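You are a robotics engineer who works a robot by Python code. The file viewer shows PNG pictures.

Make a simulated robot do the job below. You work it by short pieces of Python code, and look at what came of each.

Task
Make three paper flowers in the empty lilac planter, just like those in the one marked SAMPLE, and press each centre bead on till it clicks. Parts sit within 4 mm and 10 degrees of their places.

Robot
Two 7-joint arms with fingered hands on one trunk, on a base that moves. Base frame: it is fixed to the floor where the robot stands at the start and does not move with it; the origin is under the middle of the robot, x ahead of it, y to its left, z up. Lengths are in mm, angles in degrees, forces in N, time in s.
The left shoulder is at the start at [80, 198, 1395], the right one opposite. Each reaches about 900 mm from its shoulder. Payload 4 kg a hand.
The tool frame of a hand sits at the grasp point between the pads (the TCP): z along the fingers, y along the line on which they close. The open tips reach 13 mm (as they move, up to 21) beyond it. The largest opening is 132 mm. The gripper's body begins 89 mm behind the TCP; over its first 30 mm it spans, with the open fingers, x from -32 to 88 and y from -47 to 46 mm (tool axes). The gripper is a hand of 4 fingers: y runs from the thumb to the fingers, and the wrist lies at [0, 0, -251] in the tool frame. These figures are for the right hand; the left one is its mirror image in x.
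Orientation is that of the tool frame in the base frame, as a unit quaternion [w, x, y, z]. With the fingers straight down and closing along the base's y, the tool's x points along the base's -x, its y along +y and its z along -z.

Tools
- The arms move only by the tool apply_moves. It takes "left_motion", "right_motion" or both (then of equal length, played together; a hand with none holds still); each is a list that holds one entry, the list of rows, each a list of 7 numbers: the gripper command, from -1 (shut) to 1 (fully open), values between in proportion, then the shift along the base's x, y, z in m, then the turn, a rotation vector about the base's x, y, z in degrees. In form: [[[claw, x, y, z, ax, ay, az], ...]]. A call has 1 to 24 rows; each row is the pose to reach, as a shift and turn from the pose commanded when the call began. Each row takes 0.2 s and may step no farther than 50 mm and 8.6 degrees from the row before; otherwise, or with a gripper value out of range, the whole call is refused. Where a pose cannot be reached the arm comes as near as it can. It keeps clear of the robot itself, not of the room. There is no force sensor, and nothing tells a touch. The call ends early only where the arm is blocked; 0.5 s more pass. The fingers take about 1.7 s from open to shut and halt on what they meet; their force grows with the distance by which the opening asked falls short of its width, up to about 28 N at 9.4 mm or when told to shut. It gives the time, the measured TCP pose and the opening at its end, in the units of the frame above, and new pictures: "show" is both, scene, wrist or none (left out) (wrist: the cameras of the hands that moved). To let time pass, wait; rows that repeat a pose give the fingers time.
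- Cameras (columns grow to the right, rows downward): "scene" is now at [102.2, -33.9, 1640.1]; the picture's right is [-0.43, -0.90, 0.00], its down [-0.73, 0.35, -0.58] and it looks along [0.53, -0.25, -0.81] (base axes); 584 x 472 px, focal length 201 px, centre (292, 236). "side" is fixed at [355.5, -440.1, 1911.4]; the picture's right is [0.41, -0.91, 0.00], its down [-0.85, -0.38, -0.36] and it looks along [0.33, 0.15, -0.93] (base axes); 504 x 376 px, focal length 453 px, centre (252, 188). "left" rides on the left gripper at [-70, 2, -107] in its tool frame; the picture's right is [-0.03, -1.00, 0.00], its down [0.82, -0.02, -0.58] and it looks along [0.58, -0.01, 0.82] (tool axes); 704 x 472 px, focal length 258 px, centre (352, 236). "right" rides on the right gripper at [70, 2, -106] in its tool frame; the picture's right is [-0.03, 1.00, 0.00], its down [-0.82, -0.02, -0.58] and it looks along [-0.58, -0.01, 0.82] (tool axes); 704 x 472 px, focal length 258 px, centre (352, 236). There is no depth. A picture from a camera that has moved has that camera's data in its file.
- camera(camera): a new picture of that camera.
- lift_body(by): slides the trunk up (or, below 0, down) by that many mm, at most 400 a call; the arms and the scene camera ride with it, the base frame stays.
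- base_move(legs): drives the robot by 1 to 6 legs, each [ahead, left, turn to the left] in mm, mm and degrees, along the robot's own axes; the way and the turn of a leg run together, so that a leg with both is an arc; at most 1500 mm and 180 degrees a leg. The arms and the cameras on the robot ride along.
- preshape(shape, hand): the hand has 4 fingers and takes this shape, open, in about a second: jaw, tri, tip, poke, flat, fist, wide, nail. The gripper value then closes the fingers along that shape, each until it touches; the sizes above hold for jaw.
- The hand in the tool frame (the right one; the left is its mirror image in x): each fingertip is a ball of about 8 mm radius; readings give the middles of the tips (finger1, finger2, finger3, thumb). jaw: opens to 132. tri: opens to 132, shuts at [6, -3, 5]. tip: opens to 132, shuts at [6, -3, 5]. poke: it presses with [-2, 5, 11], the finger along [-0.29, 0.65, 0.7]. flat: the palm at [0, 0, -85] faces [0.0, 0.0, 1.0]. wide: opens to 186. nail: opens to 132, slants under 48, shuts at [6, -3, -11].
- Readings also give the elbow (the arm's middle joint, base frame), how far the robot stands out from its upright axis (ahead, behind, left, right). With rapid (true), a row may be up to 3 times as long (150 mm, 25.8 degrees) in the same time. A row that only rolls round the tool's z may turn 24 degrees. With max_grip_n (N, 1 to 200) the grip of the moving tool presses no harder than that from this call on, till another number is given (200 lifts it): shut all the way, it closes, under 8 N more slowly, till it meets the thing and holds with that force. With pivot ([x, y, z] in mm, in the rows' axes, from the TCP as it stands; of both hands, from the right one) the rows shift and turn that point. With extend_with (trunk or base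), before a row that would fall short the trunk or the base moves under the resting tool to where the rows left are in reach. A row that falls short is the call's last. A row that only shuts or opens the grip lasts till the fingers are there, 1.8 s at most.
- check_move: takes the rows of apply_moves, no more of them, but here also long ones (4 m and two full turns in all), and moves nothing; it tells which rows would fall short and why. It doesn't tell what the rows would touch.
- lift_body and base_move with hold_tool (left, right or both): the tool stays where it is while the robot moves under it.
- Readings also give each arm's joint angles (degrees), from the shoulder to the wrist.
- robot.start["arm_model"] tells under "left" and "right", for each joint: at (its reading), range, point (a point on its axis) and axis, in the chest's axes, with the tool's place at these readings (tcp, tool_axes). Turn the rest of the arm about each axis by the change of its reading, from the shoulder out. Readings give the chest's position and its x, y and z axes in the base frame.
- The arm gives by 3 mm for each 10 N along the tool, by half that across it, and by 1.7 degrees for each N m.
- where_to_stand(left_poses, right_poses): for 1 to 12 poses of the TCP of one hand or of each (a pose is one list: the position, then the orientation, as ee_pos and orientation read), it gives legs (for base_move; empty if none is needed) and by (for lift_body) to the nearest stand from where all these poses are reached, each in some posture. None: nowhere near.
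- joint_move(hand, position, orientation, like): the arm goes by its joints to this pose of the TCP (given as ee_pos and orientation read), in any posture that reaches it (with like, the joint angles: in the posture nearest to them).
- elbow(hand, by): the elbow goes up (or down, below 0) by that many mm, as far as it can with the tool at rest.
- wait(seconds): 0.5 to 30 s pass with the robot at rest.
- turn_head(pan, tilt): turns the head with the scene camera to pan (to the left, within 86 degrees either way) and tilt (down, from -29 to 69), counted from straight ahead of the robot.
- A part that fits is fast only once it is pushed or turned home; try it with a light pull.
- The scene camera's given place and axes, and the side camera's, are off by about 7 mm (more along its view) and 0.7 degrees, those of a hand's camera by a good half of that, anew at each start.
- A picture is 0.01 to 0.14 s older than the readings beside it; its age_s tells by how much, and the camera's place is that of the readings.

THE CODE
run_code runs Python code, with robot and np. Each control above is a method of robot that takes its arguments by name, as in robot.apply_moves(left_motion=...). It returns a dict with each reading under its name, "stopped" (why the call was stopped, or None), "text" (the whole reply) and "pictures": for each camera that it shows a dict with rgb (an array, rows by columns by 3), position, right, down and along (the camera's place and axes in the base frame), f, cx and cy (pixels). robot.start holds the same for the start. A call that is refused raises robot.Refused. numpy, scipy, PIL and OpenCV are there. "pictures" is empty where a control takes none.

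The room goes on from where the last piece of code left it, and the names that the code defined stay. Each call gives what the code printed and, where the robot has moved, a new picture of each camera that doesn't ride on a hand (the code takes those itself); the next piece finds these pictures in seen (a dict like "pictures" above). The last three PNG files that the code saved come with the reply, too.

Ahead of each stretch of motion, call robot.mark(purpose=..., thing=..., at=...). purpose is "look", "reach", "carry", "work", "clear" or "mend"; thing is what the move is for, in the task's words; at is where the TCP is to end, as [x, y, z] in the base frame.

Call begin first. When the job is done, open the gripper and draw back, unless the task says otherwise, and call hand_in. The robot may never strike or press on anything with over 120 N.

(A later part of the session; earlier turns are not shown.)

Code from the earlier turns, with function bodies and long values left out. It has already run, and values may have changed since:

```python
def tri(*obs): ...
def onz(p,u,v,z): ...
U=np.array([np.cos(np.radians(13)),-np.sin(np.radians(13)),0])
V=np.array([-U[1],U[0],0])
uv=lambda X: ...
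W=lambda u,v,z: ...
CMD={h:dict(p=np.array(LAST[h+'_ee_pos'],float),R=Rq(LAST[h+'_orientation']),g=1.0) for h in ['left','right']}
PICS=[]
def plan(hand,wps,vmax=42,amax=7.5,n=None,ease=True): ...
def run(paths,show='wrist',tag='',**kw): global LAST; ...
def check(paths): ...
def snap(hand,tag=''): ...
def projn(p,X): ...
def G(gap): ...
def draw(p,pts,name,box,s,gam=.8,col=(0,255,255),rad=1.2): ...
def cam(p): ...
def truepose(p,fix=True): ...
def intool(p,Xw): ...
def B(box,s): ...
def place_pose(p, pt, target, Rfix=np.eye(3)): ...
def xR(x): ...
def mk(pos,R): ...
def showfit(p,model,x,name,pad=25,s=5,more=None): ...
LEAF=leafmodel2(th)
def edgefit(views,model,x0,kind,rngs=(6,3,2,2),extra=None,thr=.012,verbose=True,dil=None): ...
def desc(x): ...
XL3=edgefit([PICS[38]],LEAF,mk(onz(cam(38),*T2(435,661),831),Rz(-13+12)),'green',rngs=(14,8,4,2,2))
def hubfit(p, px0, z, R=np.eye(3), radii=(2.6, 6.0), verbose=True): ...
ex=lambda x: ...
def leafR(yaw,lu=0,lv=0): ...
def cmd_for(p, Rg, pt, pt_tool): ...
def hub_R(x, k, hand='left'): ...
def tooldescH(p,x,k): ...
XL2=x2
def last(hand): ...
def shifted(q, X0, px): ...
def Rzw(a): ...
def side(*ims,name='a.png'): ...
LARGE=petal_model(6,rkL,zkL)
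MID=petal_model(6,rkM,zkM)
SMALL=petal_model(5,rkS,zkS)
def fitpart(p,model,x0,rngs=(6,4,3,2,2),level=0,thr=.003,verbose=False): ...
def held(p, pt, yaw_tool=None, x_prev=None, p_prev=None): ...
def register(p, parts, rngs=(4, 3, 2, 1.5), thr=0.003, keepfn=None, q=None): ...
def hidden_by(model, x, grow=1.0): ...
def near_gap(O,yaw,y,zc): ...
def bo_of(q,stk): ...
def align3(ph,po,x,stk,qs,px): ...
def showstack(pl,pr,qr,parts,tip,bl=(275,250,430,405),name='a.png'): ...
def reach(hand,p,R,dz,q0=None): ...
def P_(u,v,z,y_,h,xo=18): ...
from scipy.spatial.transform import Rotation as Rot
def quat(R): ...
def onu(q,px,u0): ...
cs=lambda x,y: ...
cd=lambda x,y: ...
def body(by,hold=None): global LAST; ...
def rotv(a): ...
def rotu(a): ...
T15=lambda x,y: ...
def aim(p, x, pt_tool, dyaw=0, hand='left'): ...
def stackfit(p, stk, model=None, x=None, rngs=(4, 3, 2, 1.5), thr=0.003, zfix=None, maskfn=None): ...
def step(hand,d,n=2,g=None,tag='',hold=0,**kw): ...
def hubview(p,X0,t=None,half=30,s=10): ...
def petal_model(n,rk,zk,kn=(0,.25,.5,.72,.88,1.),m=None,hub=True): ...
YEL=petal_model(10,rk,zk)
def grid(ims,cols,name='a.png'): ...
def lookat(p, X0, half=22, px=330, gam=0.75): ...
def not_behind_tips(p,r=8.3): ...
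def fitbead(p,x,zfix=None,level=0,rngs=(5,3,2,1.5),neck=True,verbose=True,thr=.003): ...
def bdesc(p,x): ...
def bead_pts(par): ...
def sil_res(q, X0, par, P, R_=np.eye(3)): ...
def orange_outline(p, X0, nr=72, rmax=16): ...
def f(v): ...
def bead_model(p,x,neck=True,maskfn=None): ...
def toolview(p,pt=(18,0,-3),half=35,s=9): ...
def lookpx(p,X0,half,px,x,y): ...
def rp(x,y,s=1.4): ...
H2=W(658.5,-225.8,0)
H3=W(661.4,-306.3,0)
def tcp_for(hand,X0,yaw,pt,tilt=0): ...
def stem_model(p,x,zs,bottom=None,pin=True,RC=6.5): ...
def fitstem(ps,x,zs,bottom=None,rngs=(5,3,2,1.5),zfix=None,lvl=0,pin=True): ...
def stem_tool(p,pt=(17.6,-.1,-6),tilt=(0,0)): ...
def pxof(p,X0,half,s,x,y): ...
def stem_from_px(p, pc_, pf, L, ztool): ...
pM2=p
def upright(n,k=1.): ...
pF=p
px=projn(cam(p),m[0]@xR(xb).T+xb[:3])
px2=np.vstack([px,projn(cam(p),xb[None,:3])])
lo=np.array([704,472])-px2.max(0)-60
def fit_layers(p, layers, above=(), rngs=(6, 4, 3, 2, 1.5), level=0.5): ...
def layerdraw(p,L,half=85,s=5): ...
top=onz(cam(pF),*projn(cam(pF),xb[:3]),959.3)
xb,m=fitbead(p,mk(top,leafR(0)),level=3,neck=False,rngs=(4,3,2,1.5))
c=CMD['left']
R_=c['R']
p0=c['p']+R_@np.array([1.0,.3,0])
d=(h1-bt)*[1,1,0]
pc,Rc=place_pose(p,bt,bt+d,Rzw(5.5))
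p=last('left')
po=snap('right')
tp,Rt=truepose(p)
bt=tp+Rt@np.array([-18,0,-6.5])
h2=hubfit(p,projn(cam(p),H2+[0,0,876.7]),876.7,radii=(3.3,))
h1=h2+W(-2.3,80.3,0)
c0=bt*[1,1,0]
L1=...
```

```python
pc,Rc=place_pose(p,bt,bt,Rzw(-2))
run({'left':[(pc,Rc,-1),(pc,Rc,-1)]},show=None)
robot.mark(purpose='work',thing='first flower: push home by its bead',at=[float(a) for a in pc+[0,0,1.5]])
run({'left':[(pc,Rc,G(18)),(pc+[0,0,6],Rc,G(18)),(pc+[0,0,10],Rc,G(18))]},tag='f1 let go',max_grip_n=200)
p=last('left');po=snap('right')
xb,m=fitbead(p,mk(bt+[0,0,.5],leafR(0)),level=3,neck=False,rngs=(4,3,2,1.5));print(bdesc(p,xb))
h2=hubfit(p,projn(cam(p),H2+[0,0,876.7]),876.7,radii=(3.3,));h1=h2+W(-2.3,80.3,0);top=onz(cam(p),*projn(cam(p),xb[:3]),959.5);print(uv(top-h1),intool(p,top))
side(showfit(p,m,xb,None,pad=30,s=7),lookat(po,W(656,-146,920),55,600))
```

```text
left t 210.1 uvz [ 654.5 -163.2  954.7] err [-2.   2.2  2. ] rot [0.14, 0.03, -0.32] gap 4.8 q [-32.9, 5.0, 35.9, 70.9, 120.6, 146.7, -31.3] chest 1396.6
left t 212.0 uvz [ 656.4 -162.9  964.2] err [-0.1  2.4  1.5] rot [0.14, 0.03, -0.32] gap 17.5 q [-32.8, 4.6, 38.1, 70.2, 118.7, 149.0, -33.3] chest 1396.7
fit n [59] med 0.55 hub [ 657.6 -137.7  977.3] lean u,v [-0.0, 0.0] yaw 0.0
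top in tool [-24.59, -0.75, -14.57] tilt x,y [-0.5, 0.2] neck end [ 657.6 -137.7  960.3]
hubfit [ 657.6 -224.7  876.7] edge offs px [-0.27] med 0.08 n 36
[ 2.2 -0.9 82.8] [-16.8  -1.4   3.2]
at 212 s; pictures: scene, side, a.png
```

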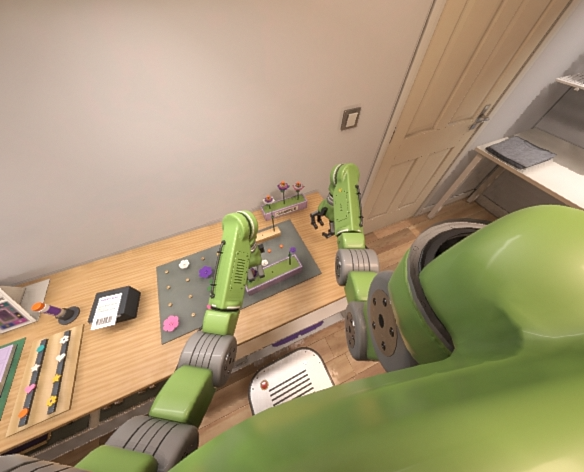

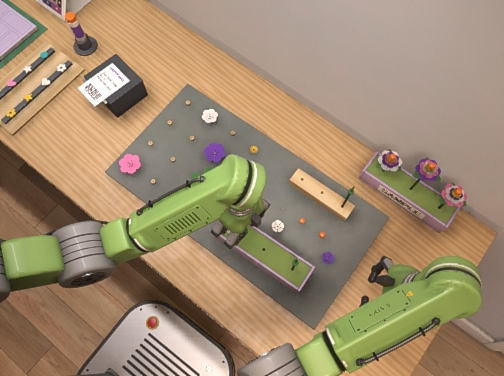

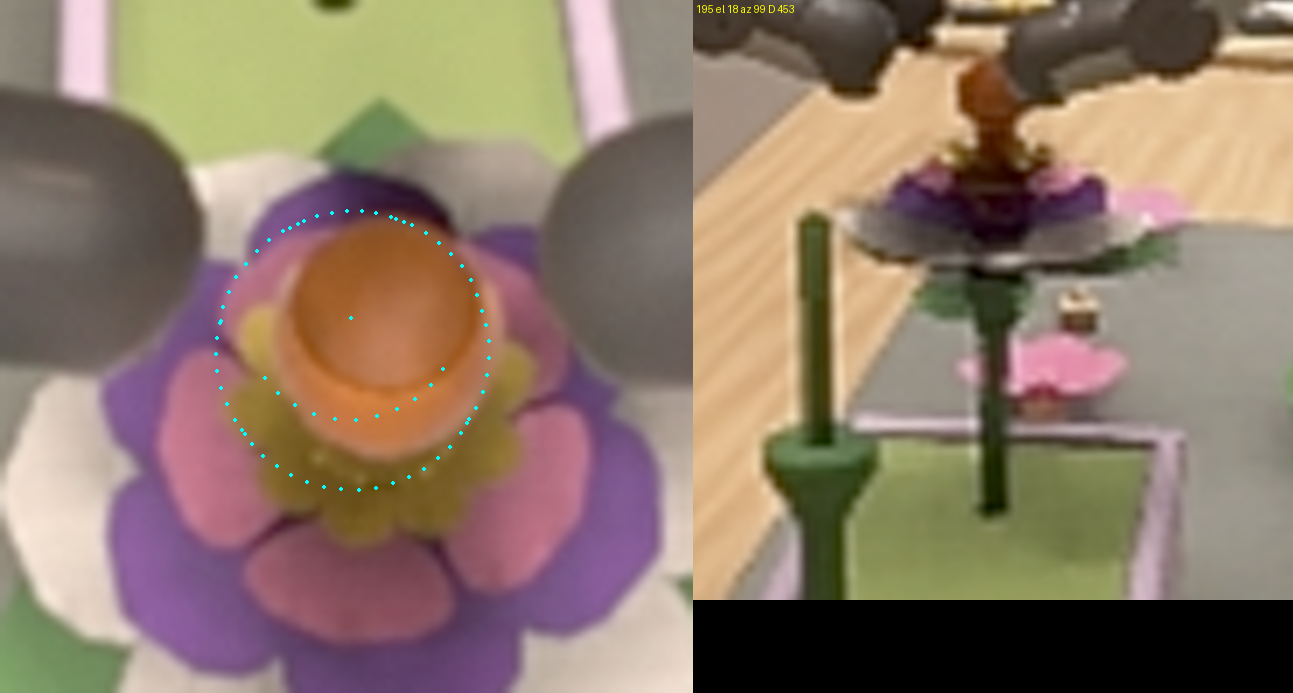

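```python
c=CMD['left'];R_=c['R'];p0=c['p']+R_@np.array([1.2,.6,0])
run({'left':[(p0,R_,G(11)),(p0,R_,G(4)),(p0-[0,0,1],R_,-1),(p0-[0,0,3.5],R_,-1),(p0-[0,0,6],R_,-1),(p0-[0,0,8.3],R_,-1)]},tag='f1 press')
pa=last('left');poa=snap('right');print(pa['tips'].tolist())
side(toolview(pa,(-18,0,-3),50,6),lookat(poa,W(656,-146,920),55,600))
```

```text
left t 214.1 uvz [ 655.3 -165.4  959.3] err [-0.4  1.1  5. ] rot [0.09, -0.29, -0.16] gap 0.0 q [-33.1, 5.1, 36.7, 70.6, 119.7, 147.6, -31.9] chest 1397.0
[[-18.5, 5.0, -11.8], [17.5, 4.8, -10.4], [17.9, -4.8, -12.0], [-17.8, -5.5, -12.1]]
at 214 s; pictures: scene, side, a.png
```

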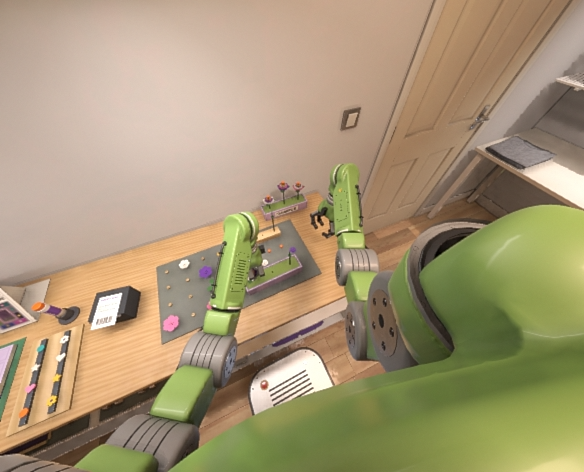

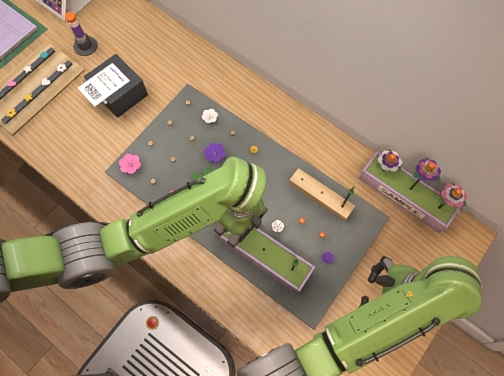

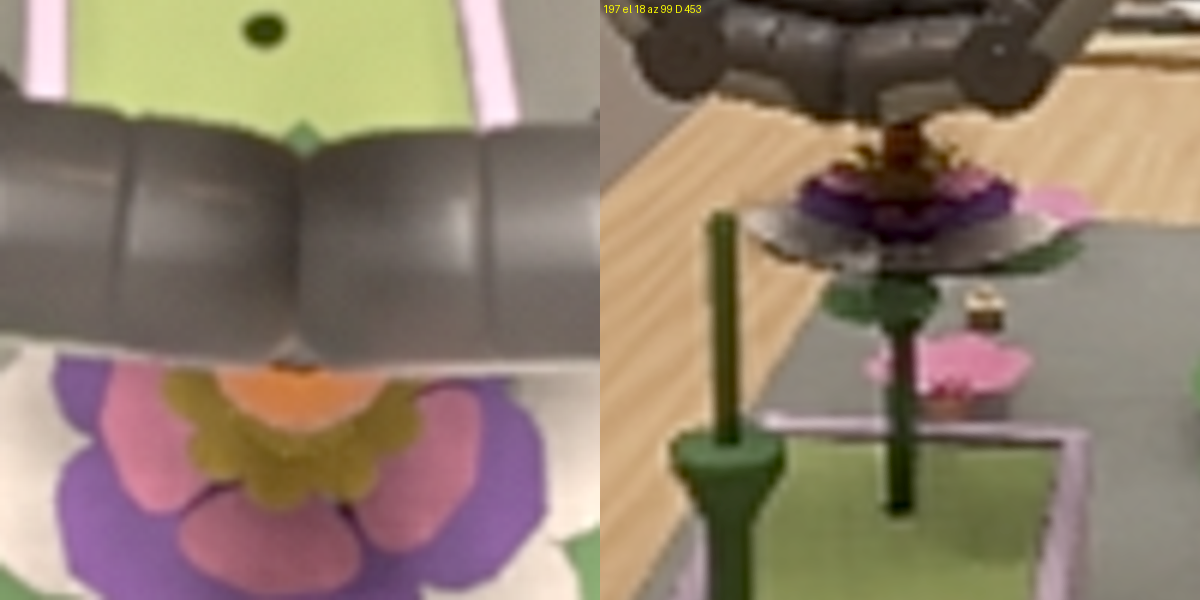

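```python
print(desc(XL2),desc(XL3))
xl=fitpart([pM2],LEAF,XL2,rngs=(4,3,2,2),level=.3,verbose=True)
xl3=fitpart([pM2],LEAF,XL3,rngs=(4,3,2,2),level=1,verbose=True)
for k in range(3):
    R_=hub_R(XL2,k);print(k,np.degrees(np.arctan2(R_[:,0]@V,R_[:,0]@U))%360)
k2=[k for k in range(3) if abs(np.degrees(np.arctan2(hub_R(XL2,k)[:,0]@V,hub_R(XL2,k)[:,0]@U))%360-192)<20][0]
Rm=hub_R(XL2,k2)
cand=[Rm@Rot.from_euler('x',a,degrees=True).as_matrix() for a in(5,-5)];Rg=min(cand,key=lambda R_:abs(R_[2,1]));print(np.round(np.degrees(np.arcsin(Rg[2,:2])),1))
pc,Rc=cmd_for(p,Rg,XL2[:3],(-18.3,0,16))
c=CMD['left']
pl_=plan('left',[(c['p']+[0,0,16],None,-1),(c['p']+W(10,30,24),None,G(5)),(W(690,-45,950),Rot.from_matrix(np.array([c['R'],Rc])).mean([.4,.6]).as_matrix(),G(13)),(pc+[0,0,25],Rc,G(13)),(pc,Rc,G(13))],vmax=34,amax=8)
r=check({'left':pl_})
if 'every row is in reach' in r['text']:
    robot.mark(purpose='reach',thing='leaf set for the medium stem',at=[float(a) for a in pc-[0,0,20]])
    run({'left':pl_},tag='l2 hover')
    p=last('left');po=snap('right')
    xl=fitpart(p,LEAF,XL2,rngs=(7,4,3,2,2),level=.05,verbose=True);print(tooldescH(p,xl,k2))
    side(showfit(p,LEAF,xl,None,pad=50,s=4.5),lookat(po,W(656,-146,920),55,600))
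```

```text
hub [726.9  15.6 835.2] lean u,v [13.0, -11.9] yaw 12.1 hub [742.4 -28.5 831.1] lean u,v [0.2, 1.4] yaw 22.4
fit n [160] med 0.2 hub [728.4  18.2 836. ] lean u,v [13.0, -12.8] yaw 12.0
fit n [162] med 0.21 hub [743.5 -32.1 839.1] lean u,v [-4.7, 3.8] yaw 24.8
0 192.14988909510842
1 310.49102521349727
2 69.8267477341159
[10.5  9.2]
13 rows: every row is in reach
left fingertips at the last pose, as now bent (base frame): [[717.0, -149.0, 864.0], [681.0, -148.0, 870.0], [681.0, -159.0, 869.0], [716.0, -159.0, 863.0]]
left t 217.1 uvz [714.3  10.1 854.5] err [0.1 3.6 0.3] rot [-0.21, 0.23, -0.09] gap 12.1 q [-11.6, 16.0, 34.0, 36.4, 132.3, 124.1, -111.1] chest 1397.0
fit n [131] med 0.19 hub [727.8  14.5 835.9] lean u,v [13.6, -11.1] yaw 12.2
(array([-17.5,   0.1,  15.3]), array([-4.5,  0.3,  0.2]))
at 217 s; pictures: scene, side, a.png
```

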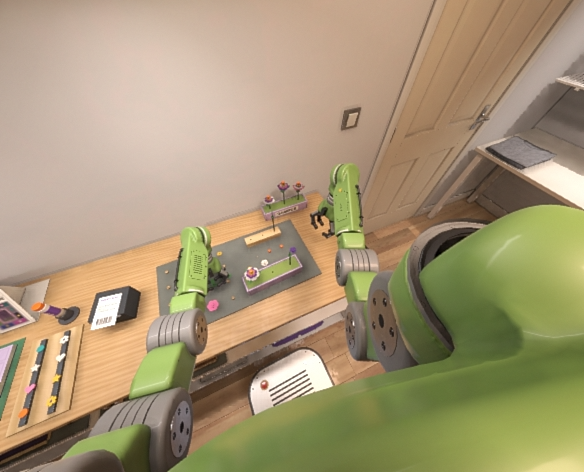

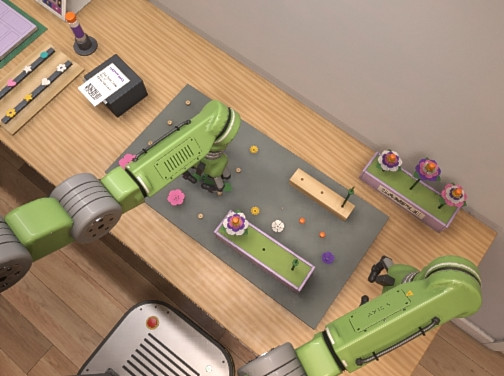

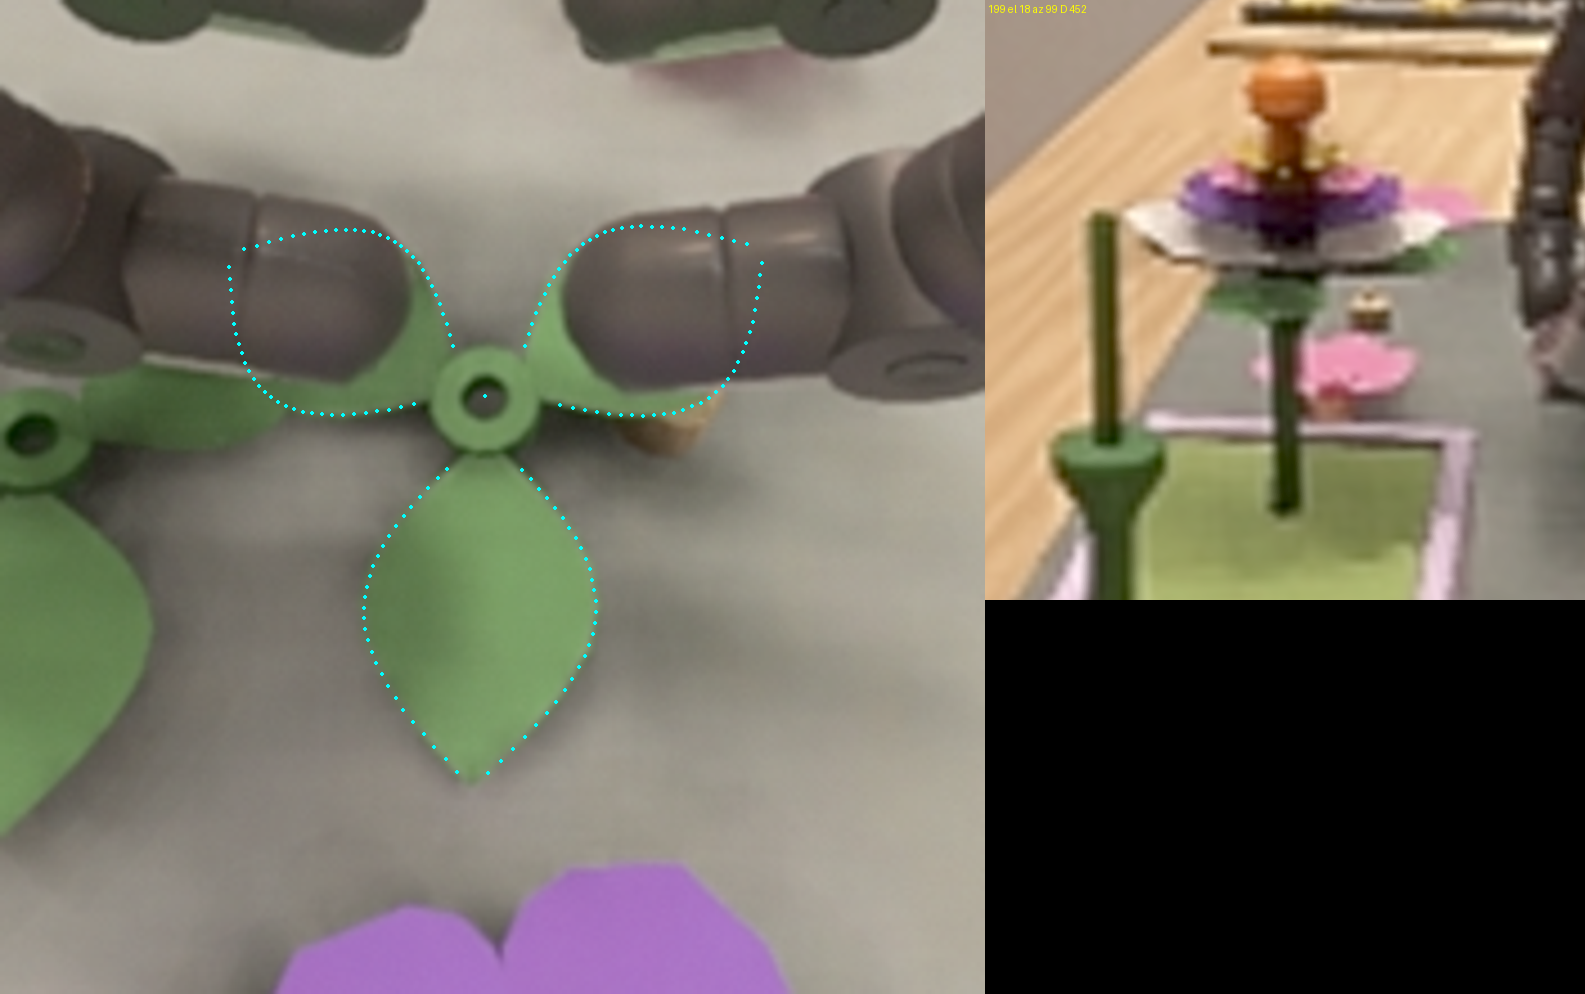

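```python
pH=p;tp,Rt=truepose(p)
Rg=Rt@Rot.from_euler('y',0,degrees=True).as_matrix()
cands=[Rt@Rot.from_euler('xy',[a,b_],degrees=True).as_matrix() for a in(.6,-.6) for b_ in(1.3,-1.3)];Rg=min(cands,key=lambda R_:abs(R_[2,0])+abs(R_[2,1]));print(np.round(np.degrees(np.arcsin(Rg[2,:2])),1))
pc,Rc=cmd_for(p,Rg,xl[:3],(-18.3,0,-3.6))
run({'left':plan('left',[(pc-Rc[:,2]*6,Rc,G(13)),(pc,Rc,G(13))],n=4,ease=False)},tag='l2 down')
p=last('left');xl2=fitpart(p,LEAF,xl,rngs=(6,4,3,2,2),level=.1,verbose=True);print(tooldescH(p,xl2,k2),p['tips'].tolist())
def refview(p,pt=(-18.3,0,-4.4),half=30,s=9):
    tp,Rt=truepose(p);X_=tp+Rt@np.array(pt,float);return hubview(p,X_,X_,half,s)
side(showfit(p,LEAF,xl2,None,pad=20,s=4),refview(p),refview(PICS[79]))
```

```text
[9.6 8.5]
left t 218.4 uvz [708.4  11.  836.7] err [-1.   2.4  1.1] rot [-0.27, 0.47, -0.02] gap 12.2 q [-11.4, 14.2, 32.4, 38.6, 134.8, 120.3, -108.8] chest 1397.0
fit n [121] med 0.21 hub [727.1  13.6 835.7] lean u,v [13.7, -11.7] yaw 12.0
(array([-19.2,   0.2,  -3.1]), array([-5.9,  1.5,  0.5])) [[-18.3, 14.3, -11.4], [17.8, 14.9, -10.8], [18.1, -14.9, -11.0], [-18.0, -13.7, -10.7]]
at 218 s; pictures: scene, side, a.png
```

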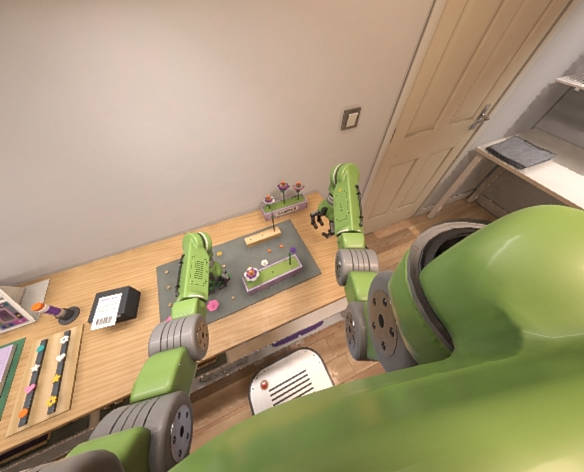

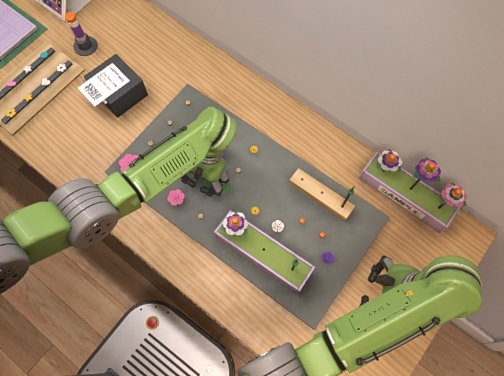

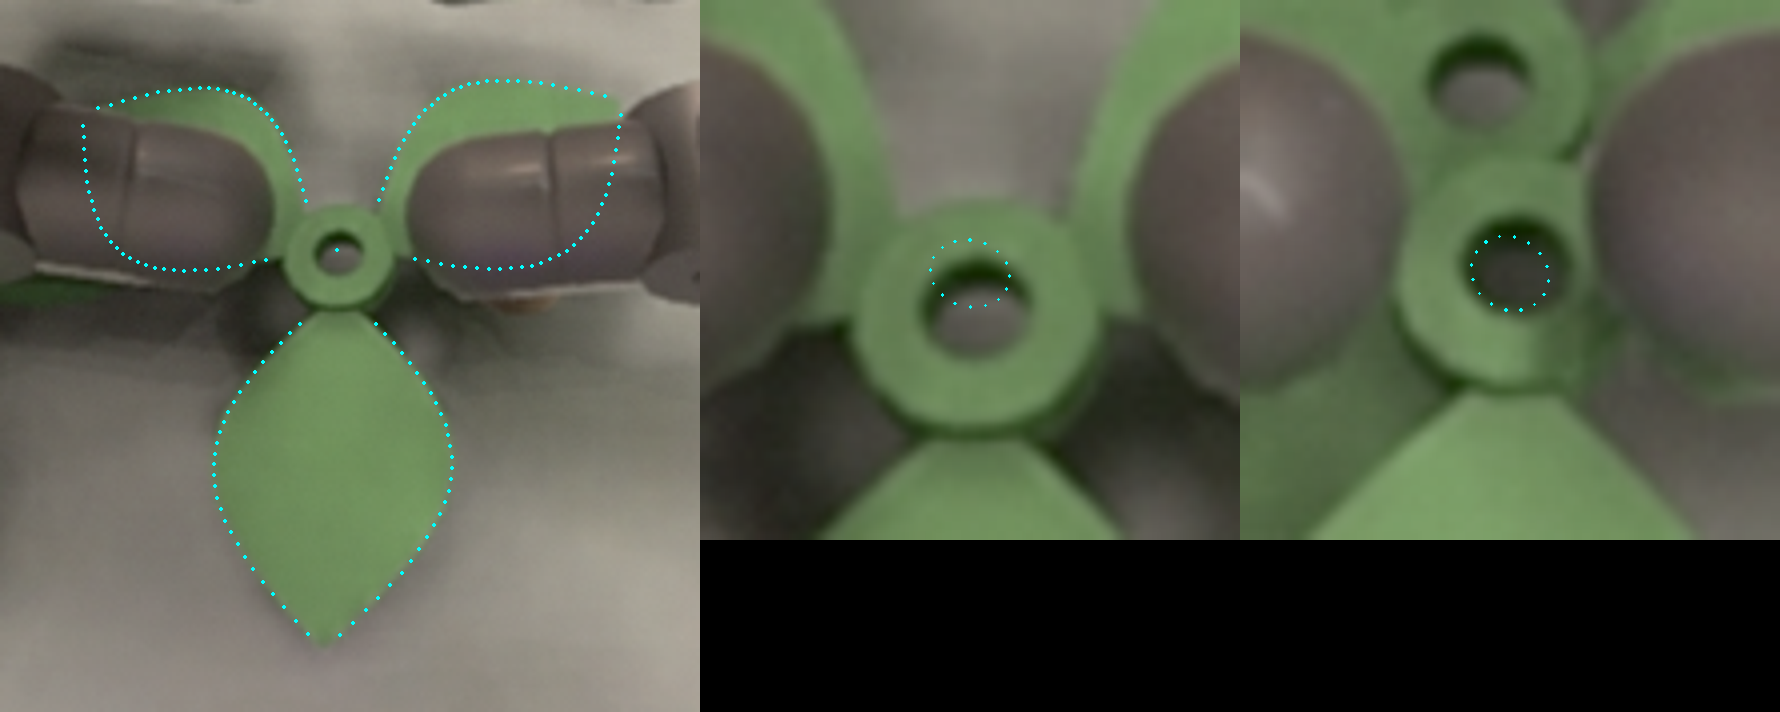

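```python
step('left',CMD['left']['R']@np.array([-.9,.1,1.8]),n=2,tag='l2 down2')
p=last('left');xl2=fitpart(p,LEAF,xl2,rngs=(4,3,2,2),level=.1,verbose=True);print(tooldescH(p,xl2,k2),p['tips'].tolist())
x79=fitpart(PICS[79],LEAF,mk(truepose(PICS[79])[0]+truepose(PICS[79])[1]@np.array([-18.3,0,-4.4]),truepose(PICS[79])[1]@np.diag([-1.,1,-1])),rngs=(4,3,2,2),level=.1);print(tooldescH(PICS[79],x79,0))
side(showfit(p,LEAF,xl2,None,pad=20,s=4),refview(p),refview(PICS[79]))
```

```text
left t 219.1 uvz [708.   12.3 836.2] err [-1.9  3.1  2.5] rot [-0.27, 0.34, 0.09] gap 12.5 q [-11.3, 14.3, 32.2, 38.6, 134.9, 120.1, -108.8] chest 1397.0
fit n [117] med 0.22 hub [728.   14.5 835.8] lean u,v [13.3, -11.9] yaw 11.5
(array([-19. ,  -0.7,  -4.1]), array([-6. ,  1.2,  0.9])) [[-17.9, 14.2, -11.5], [17.8, 14.9, -10.8], [18.1, -14.9, -11.0], [-18.0, -13.7, -10.7]]
(array([-17.9,   0.2,  -5.4]), array([ 0.2,  0.9, -0.1]))
at 219 s; pictures: scene, side, a.png
```

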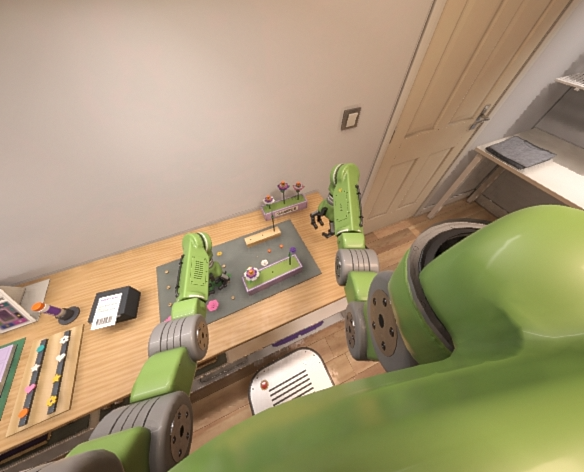

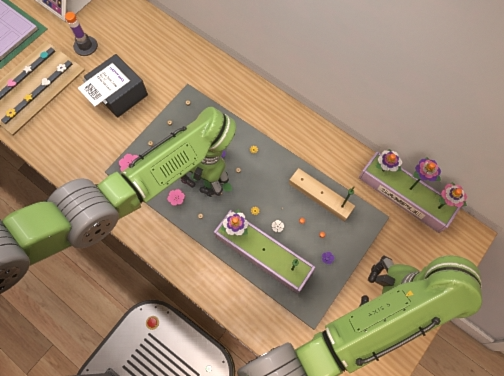

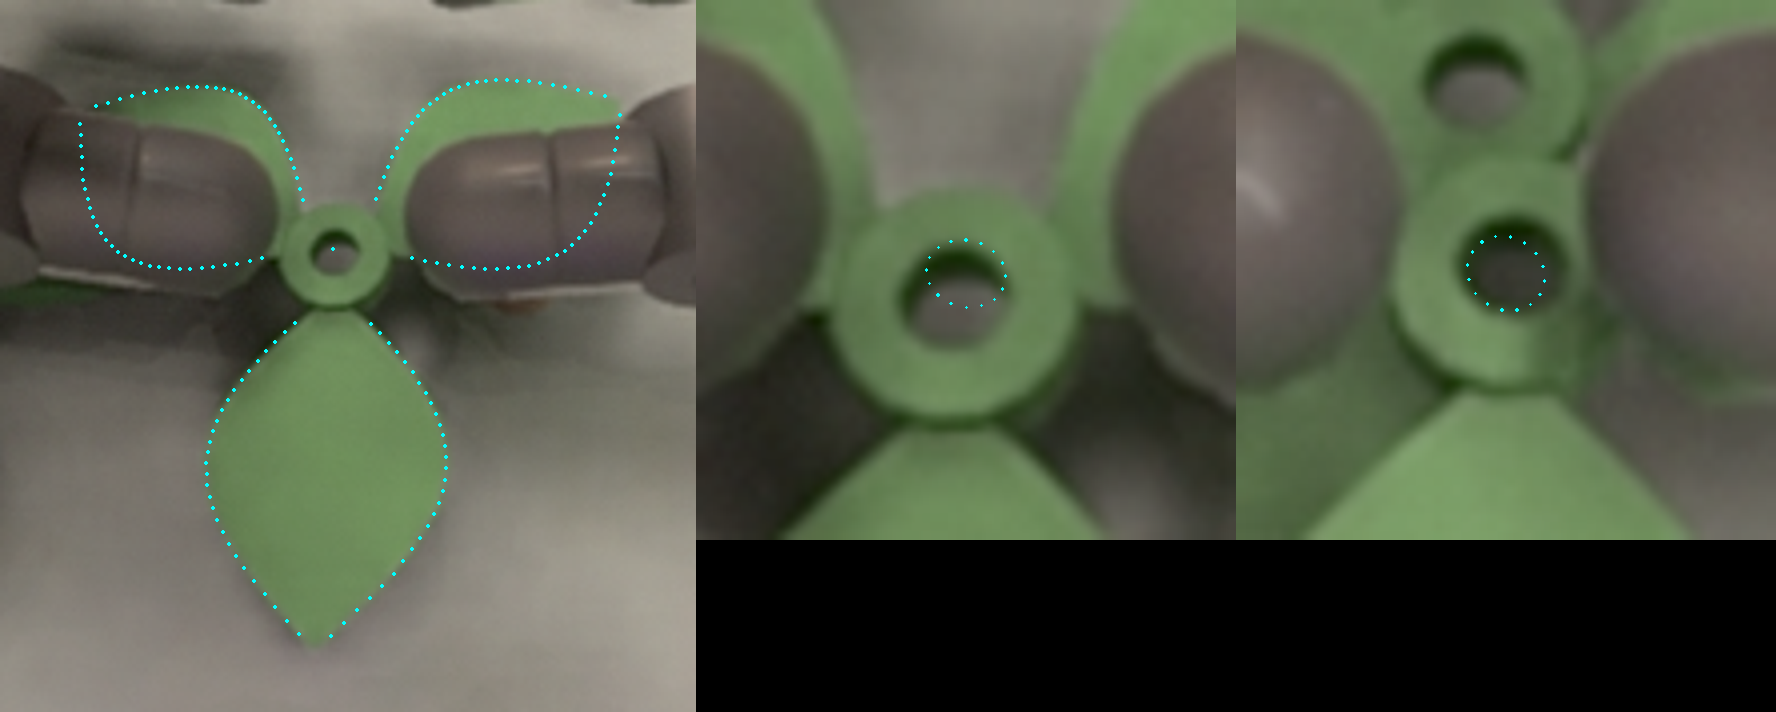

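```python
c=CMD['left'];R_=c['R'];p0=c['p']+R_@np.array([-.8,-.3,1.2])
run({'left':[(c['p']+R_@np.array([-.8,-.3,.6]),R_,G(10)),(p0,R_,G(10)),(p0,R_,-1)]+[(p0,R_,-1)]*4},tag='l2 close',max_grip_n=2.5)
p=last('left');xl2=fitpart(p,LEAF,xl2,rngs=(4,3,2,2),level=.05,verbose=True);print(tooldescH(p,xl2,k2),p['tips'].tolist(),PICS[80]['tips'].tolist())
side(showfit(p,LEAF,xl2,None,pad=20,s=4),refview(p),refview(PICS[80]))
```

```text
left t 221.0 uvz [709.2   9.9 835.8] err [-1.3  0.7  3.4] rot [-0.1, 0.17, -0.63] gap 2.4 q [-11.5, 14.6, 31.9, 38.4, 134.9, 119.6, -108.7] chest 1397.0
fit n [117] med 0.2 hub [727.1  14.  836.2] lean u,v [13.0, -11.7] yaw 11.4
(array([-17.7,   0.4,  -4.2]), array([-5.5,  1.2,  0.6])) [[-17.9, 10.8, -10.8], [18.3, 6.4, -11.9], [19.2, -7.1, -11.7], [-18.3, -10.1, -10.6]] [[-18.7, 10.9, -10.5], [17.9, 7.2, -10.4], [17.8, -6.9, -11.1], [-18.9, -11.0, -10.4]]
at 221 s; pictures: scene, side, a.png
```

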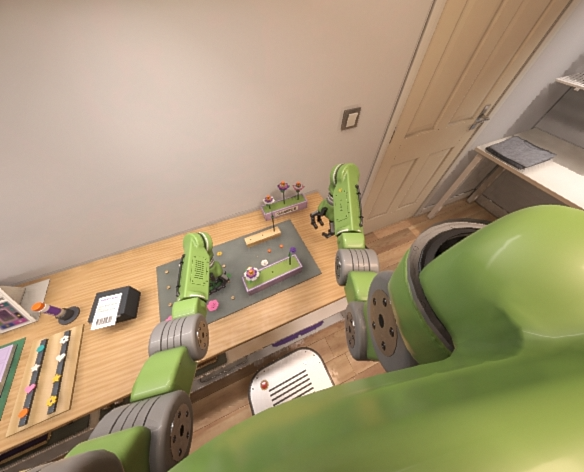

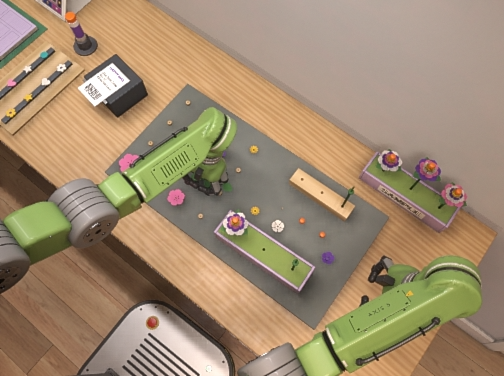

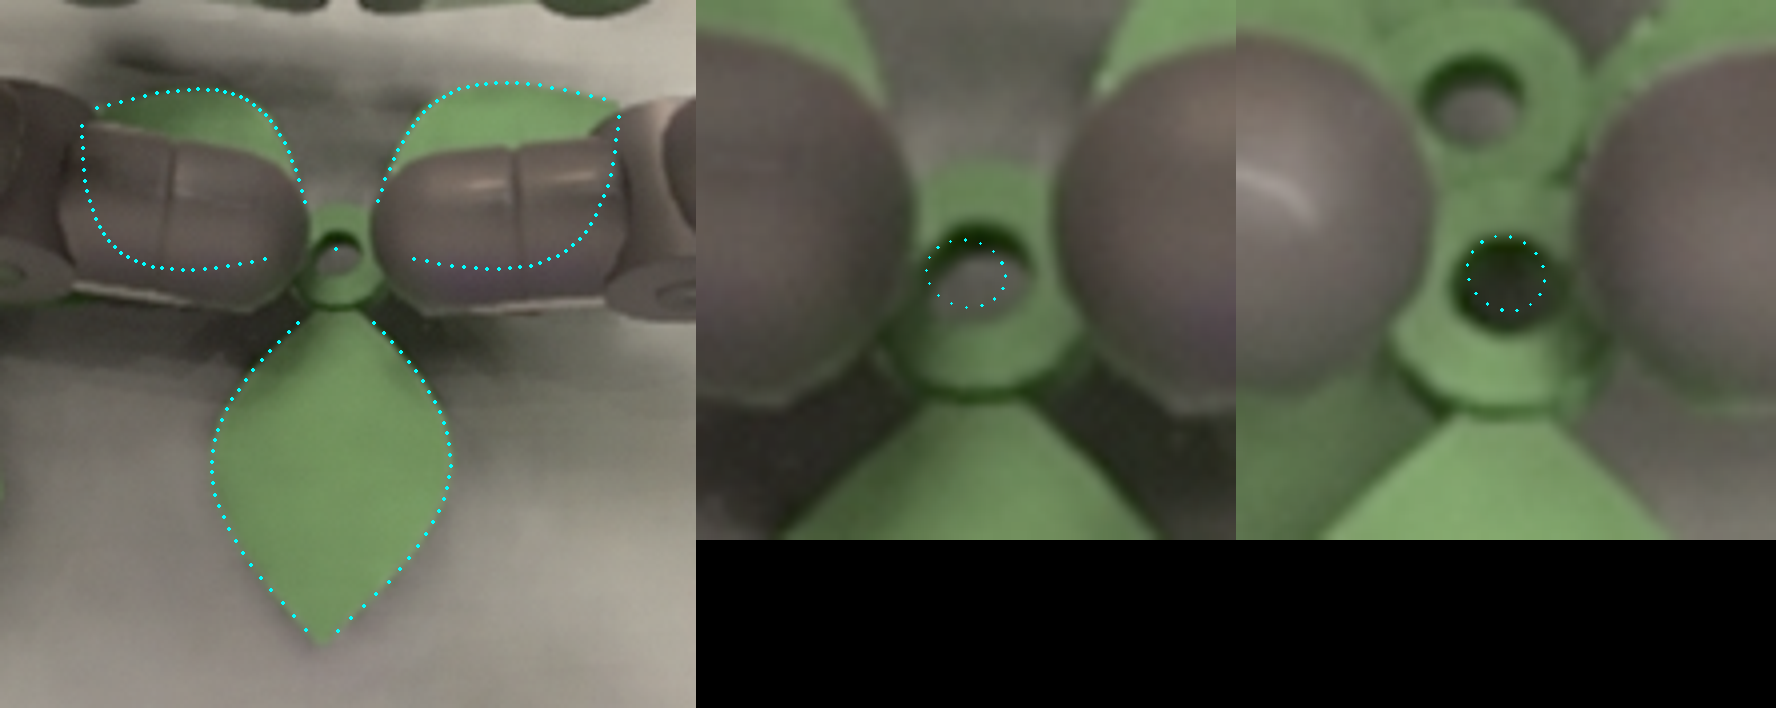

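```python
pa=p;xa=xl2
robot.mark(purpose='carry',thing='leaf set to the medium stem',at=[float(a) for a in H3+W(-15,-9,985)])
step('left',W(0,0,8),n=3,tag='l2 lift',hold=1)
p=last('left');xl2=fitpart(p,LEAF,held(p,None,x_prev=xa,p_prev=pa),rngs=(6,4,3,2,2),level=.02,verbose=True);print(tooldescH(p,xl2,k2),p['tips'].tolist())
side(showfit(p,LEAF,xl2,None,pad=20,s=4),refview(p),refview(PICS[81]))
```

```text
left t 222.1 uvz [709.6  12.3 842. ] err [-0.8  3.2  1.6] rot [-0.09, 0.29, -0.63] gap 1.7 q [-11.4, 13.8, 33.3, 38.7, 134.1, 121.2, -109.9] chest 1396.9
fit n [122] med 0.2 hub [726.8  15.8 843.3] lean u,v [11.6, -8.5] yaw 12.7
(array([-17.8,   0.8,  -4.1]), array([-2. ,  0.1, -0.9])) [[-17.6, 10.8, -9.8], [18.3, 6.4, -11.9], [19.2, -7.1, -11.7], [-18.3, -10.1, -10.6]]
at 222 s; pictures: scene, side, a.png
```

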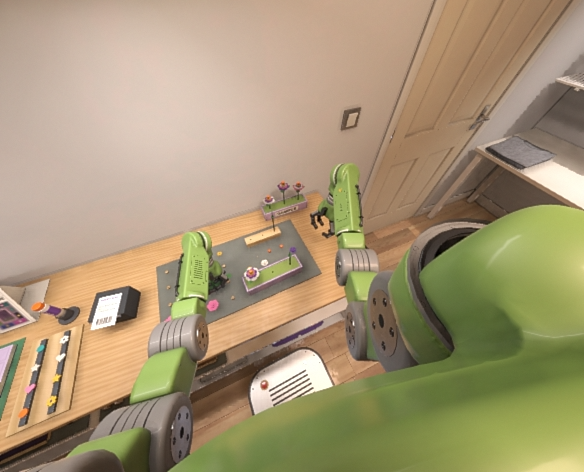

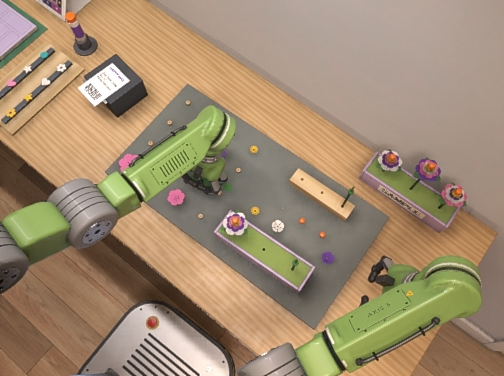

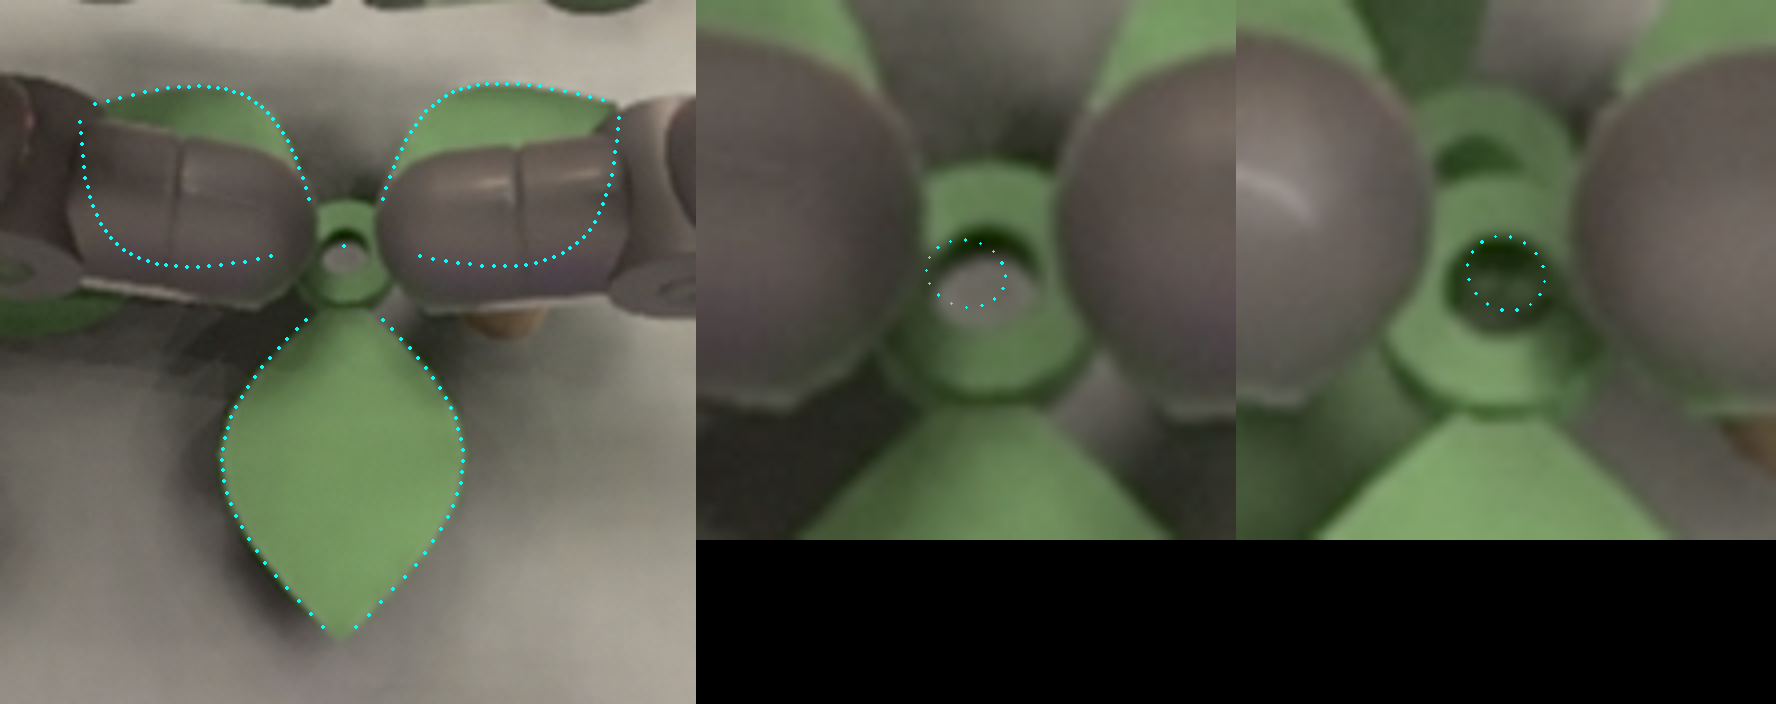

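```python
pa=p;xa=xl2
T3=H3+[0,0,978.7]
Rfix=leafR(31.85)@xR(xa).T
back=W(np.cos(np.radians(31.85)),np.sin(np.radians(31.85)),0)
pc,Rc=place_pose(p,xa[:3],T3+back*14+[0,0,9],Rfix)
c=CMD['left']
pl_=plan('left',[(c['p']+W(6,-4,45),None),(W(730,-70,955),Rc),(W(715,-200,990),Rc),(pc,Rc)],vmax=36,amax=6)
r=check({'left':pl_})
if 'every row is in reach' in r['text']:
    run({'left':pl_},tag='l2 beside')
    p=last('left');po=snap('right')
    xl2=fitpart(p,LEAF,held(p,None,x_prev=xa,p_prev=pa),rngs=(8,5,3,2,2),level=.02,verbose=True);print(tooldescH(p,xl2,k2),p['tips'].tolist())
    side(hubview(p,T3,T3,80,5),refview(p,s=7),lookat(po,T3,45,700))
```

```text
14 rows: every row is in reach
left fingertips at the last pose, as now bent (base frame): [[586.0, -433.0, 993.0], [553.0, -448.0, 994.0], [557.0, -461.0, 995.0], [592.0, -453.0, 993.0]]
left t 225.4 uvz [ 657.3 -310.4  983.5] err [-2.7  1.2  1.7] rot [-0.0, 0.05, -0.48] gap 1.7 q [-45.8, 23.9, 34.4, 47.8, 132.3, 131.0, -61.4] chest 1396.2
fit n [135] med 0.28 hub [ 671.5 -301.2  984.6] lean u,v [0.5, 1.4] yaw 37.5
(array([-17.6,   0.6,  -3. ]), array([-1.2,  1.5, -6.6])) [[-17.6, 10.8, -9.8], [18.3, 6.4, -11.9], [19.2, -7.1, -11.7], [-18.3, -10.1, -10.6]]
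at 225 s; pictures: scene, side, a.png
```

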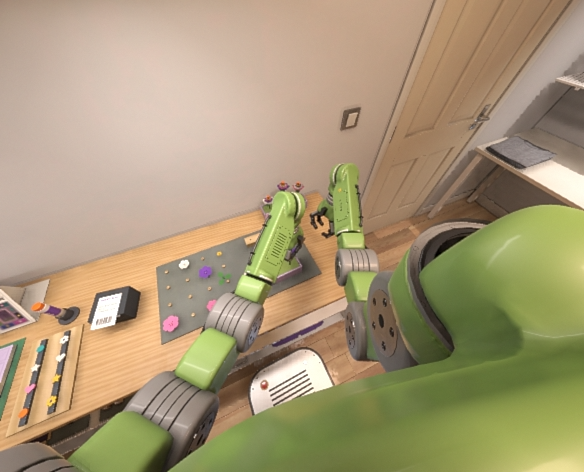

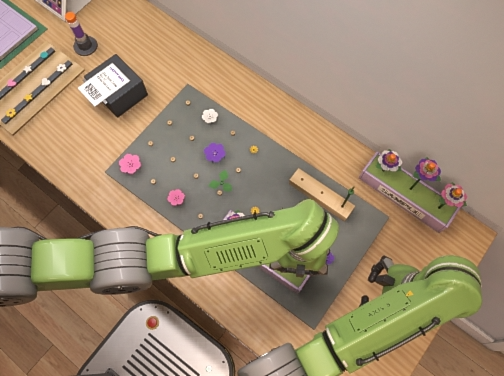

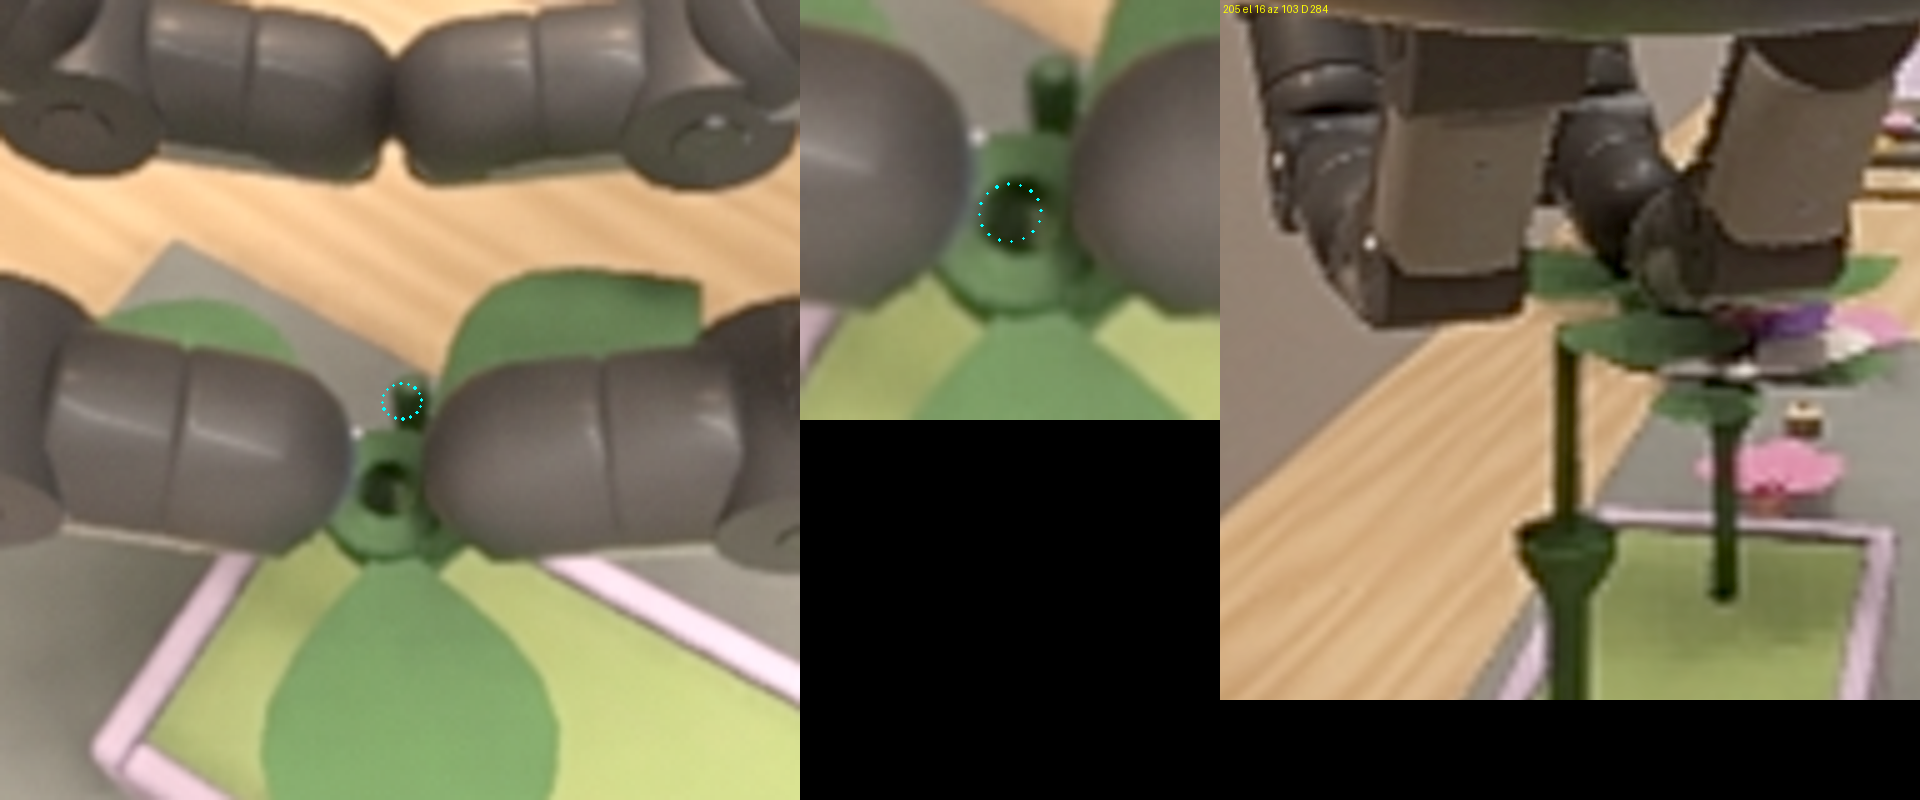

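```python
pB=p;tp,Rt=truepose(p);Xref=tp+Rt@np.array([-18.3,0,-4.4])
tpx=pxof(p,Xref,30,7,1053-800,77)
hub=hubfit(p,projn(cam(p),xl2[:3]),xl2[2],radii=(2.6,))
qo=register(po,[(LEAF,xl2)],rngs=(5,4,3,2,1.5))
tip,res=tri((cam(p),*tpx),(qo,*lookpx(po,T3,45,700,1567-1220,337)));print(uv(tip),res,uv(tip-hub))
print(uv(onz(cam(p),*tpx,977)-hub))
c=np.array([704,472])-projn(qo,xl2[:3])
side(draw(po,projn(qo,LEAF[0]@xR(xl2).T+xl2[:3]),None,(int(c[0])-45,int(c[1])-30,int(c[0])+45,int(c[1])+40),12,.6))
```

```text
hubfit [ 671.6 -301.   984.6] edge offs px [-0.04] med 0.16 n 35
  reg right [-2.82, 1.66] inl 68 / 174
[ 662.7 -304.9  982.3] [1.0, 1.0] [-8.9 -3.9 -2.4]
[-12.4  -5.8  -7.6]
at 225 s; pictures: a.png
```

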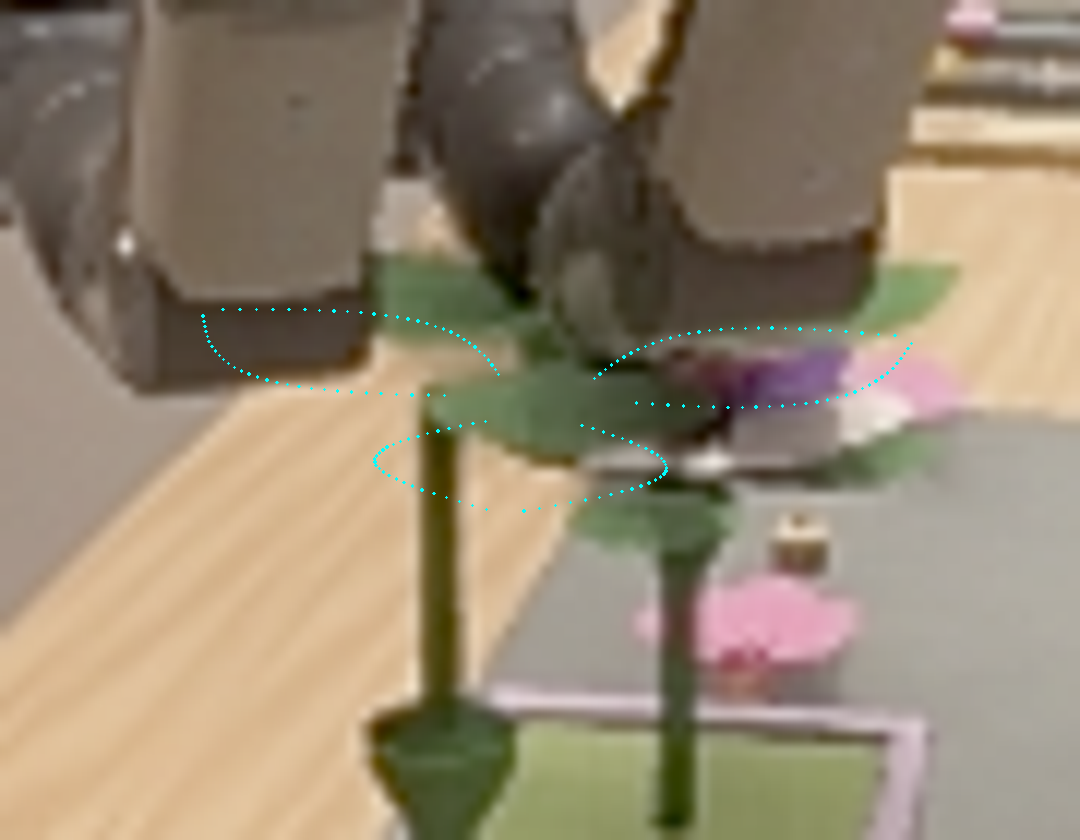

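```python
q0=shifted(qo,xl2[:3],projn(qo,xl2[:3])-np.array([54,-53])/12)
qo=register(po,[(LEAF,xl2)],rngs=(1.5,1.2,1),q=q0)
tip,res=tri((cam(p),*tpx),(qo,*lookpx(po,T3,45,700,1567-1220,337)));print(uv(tip),res,uv(tip-hub))
c=np.array([704,472])-projn(qo,xl2[:3])
side(draw(po,projn(qo,LEAF[0]@xR(xl2).T+xl2[:3]),None,(int(c[0])-45,int(c[1])-30,int(c[0])+45,int(c[1])+40),12,.6))
```

```text
reg right [-1.31, -0.15] inl 98 / 174
[ 660.2 -306.3  978. ] [0.5, 0.5] [-11.4  -5.3  -6.6]
at 225 s; pictures: a.png
```

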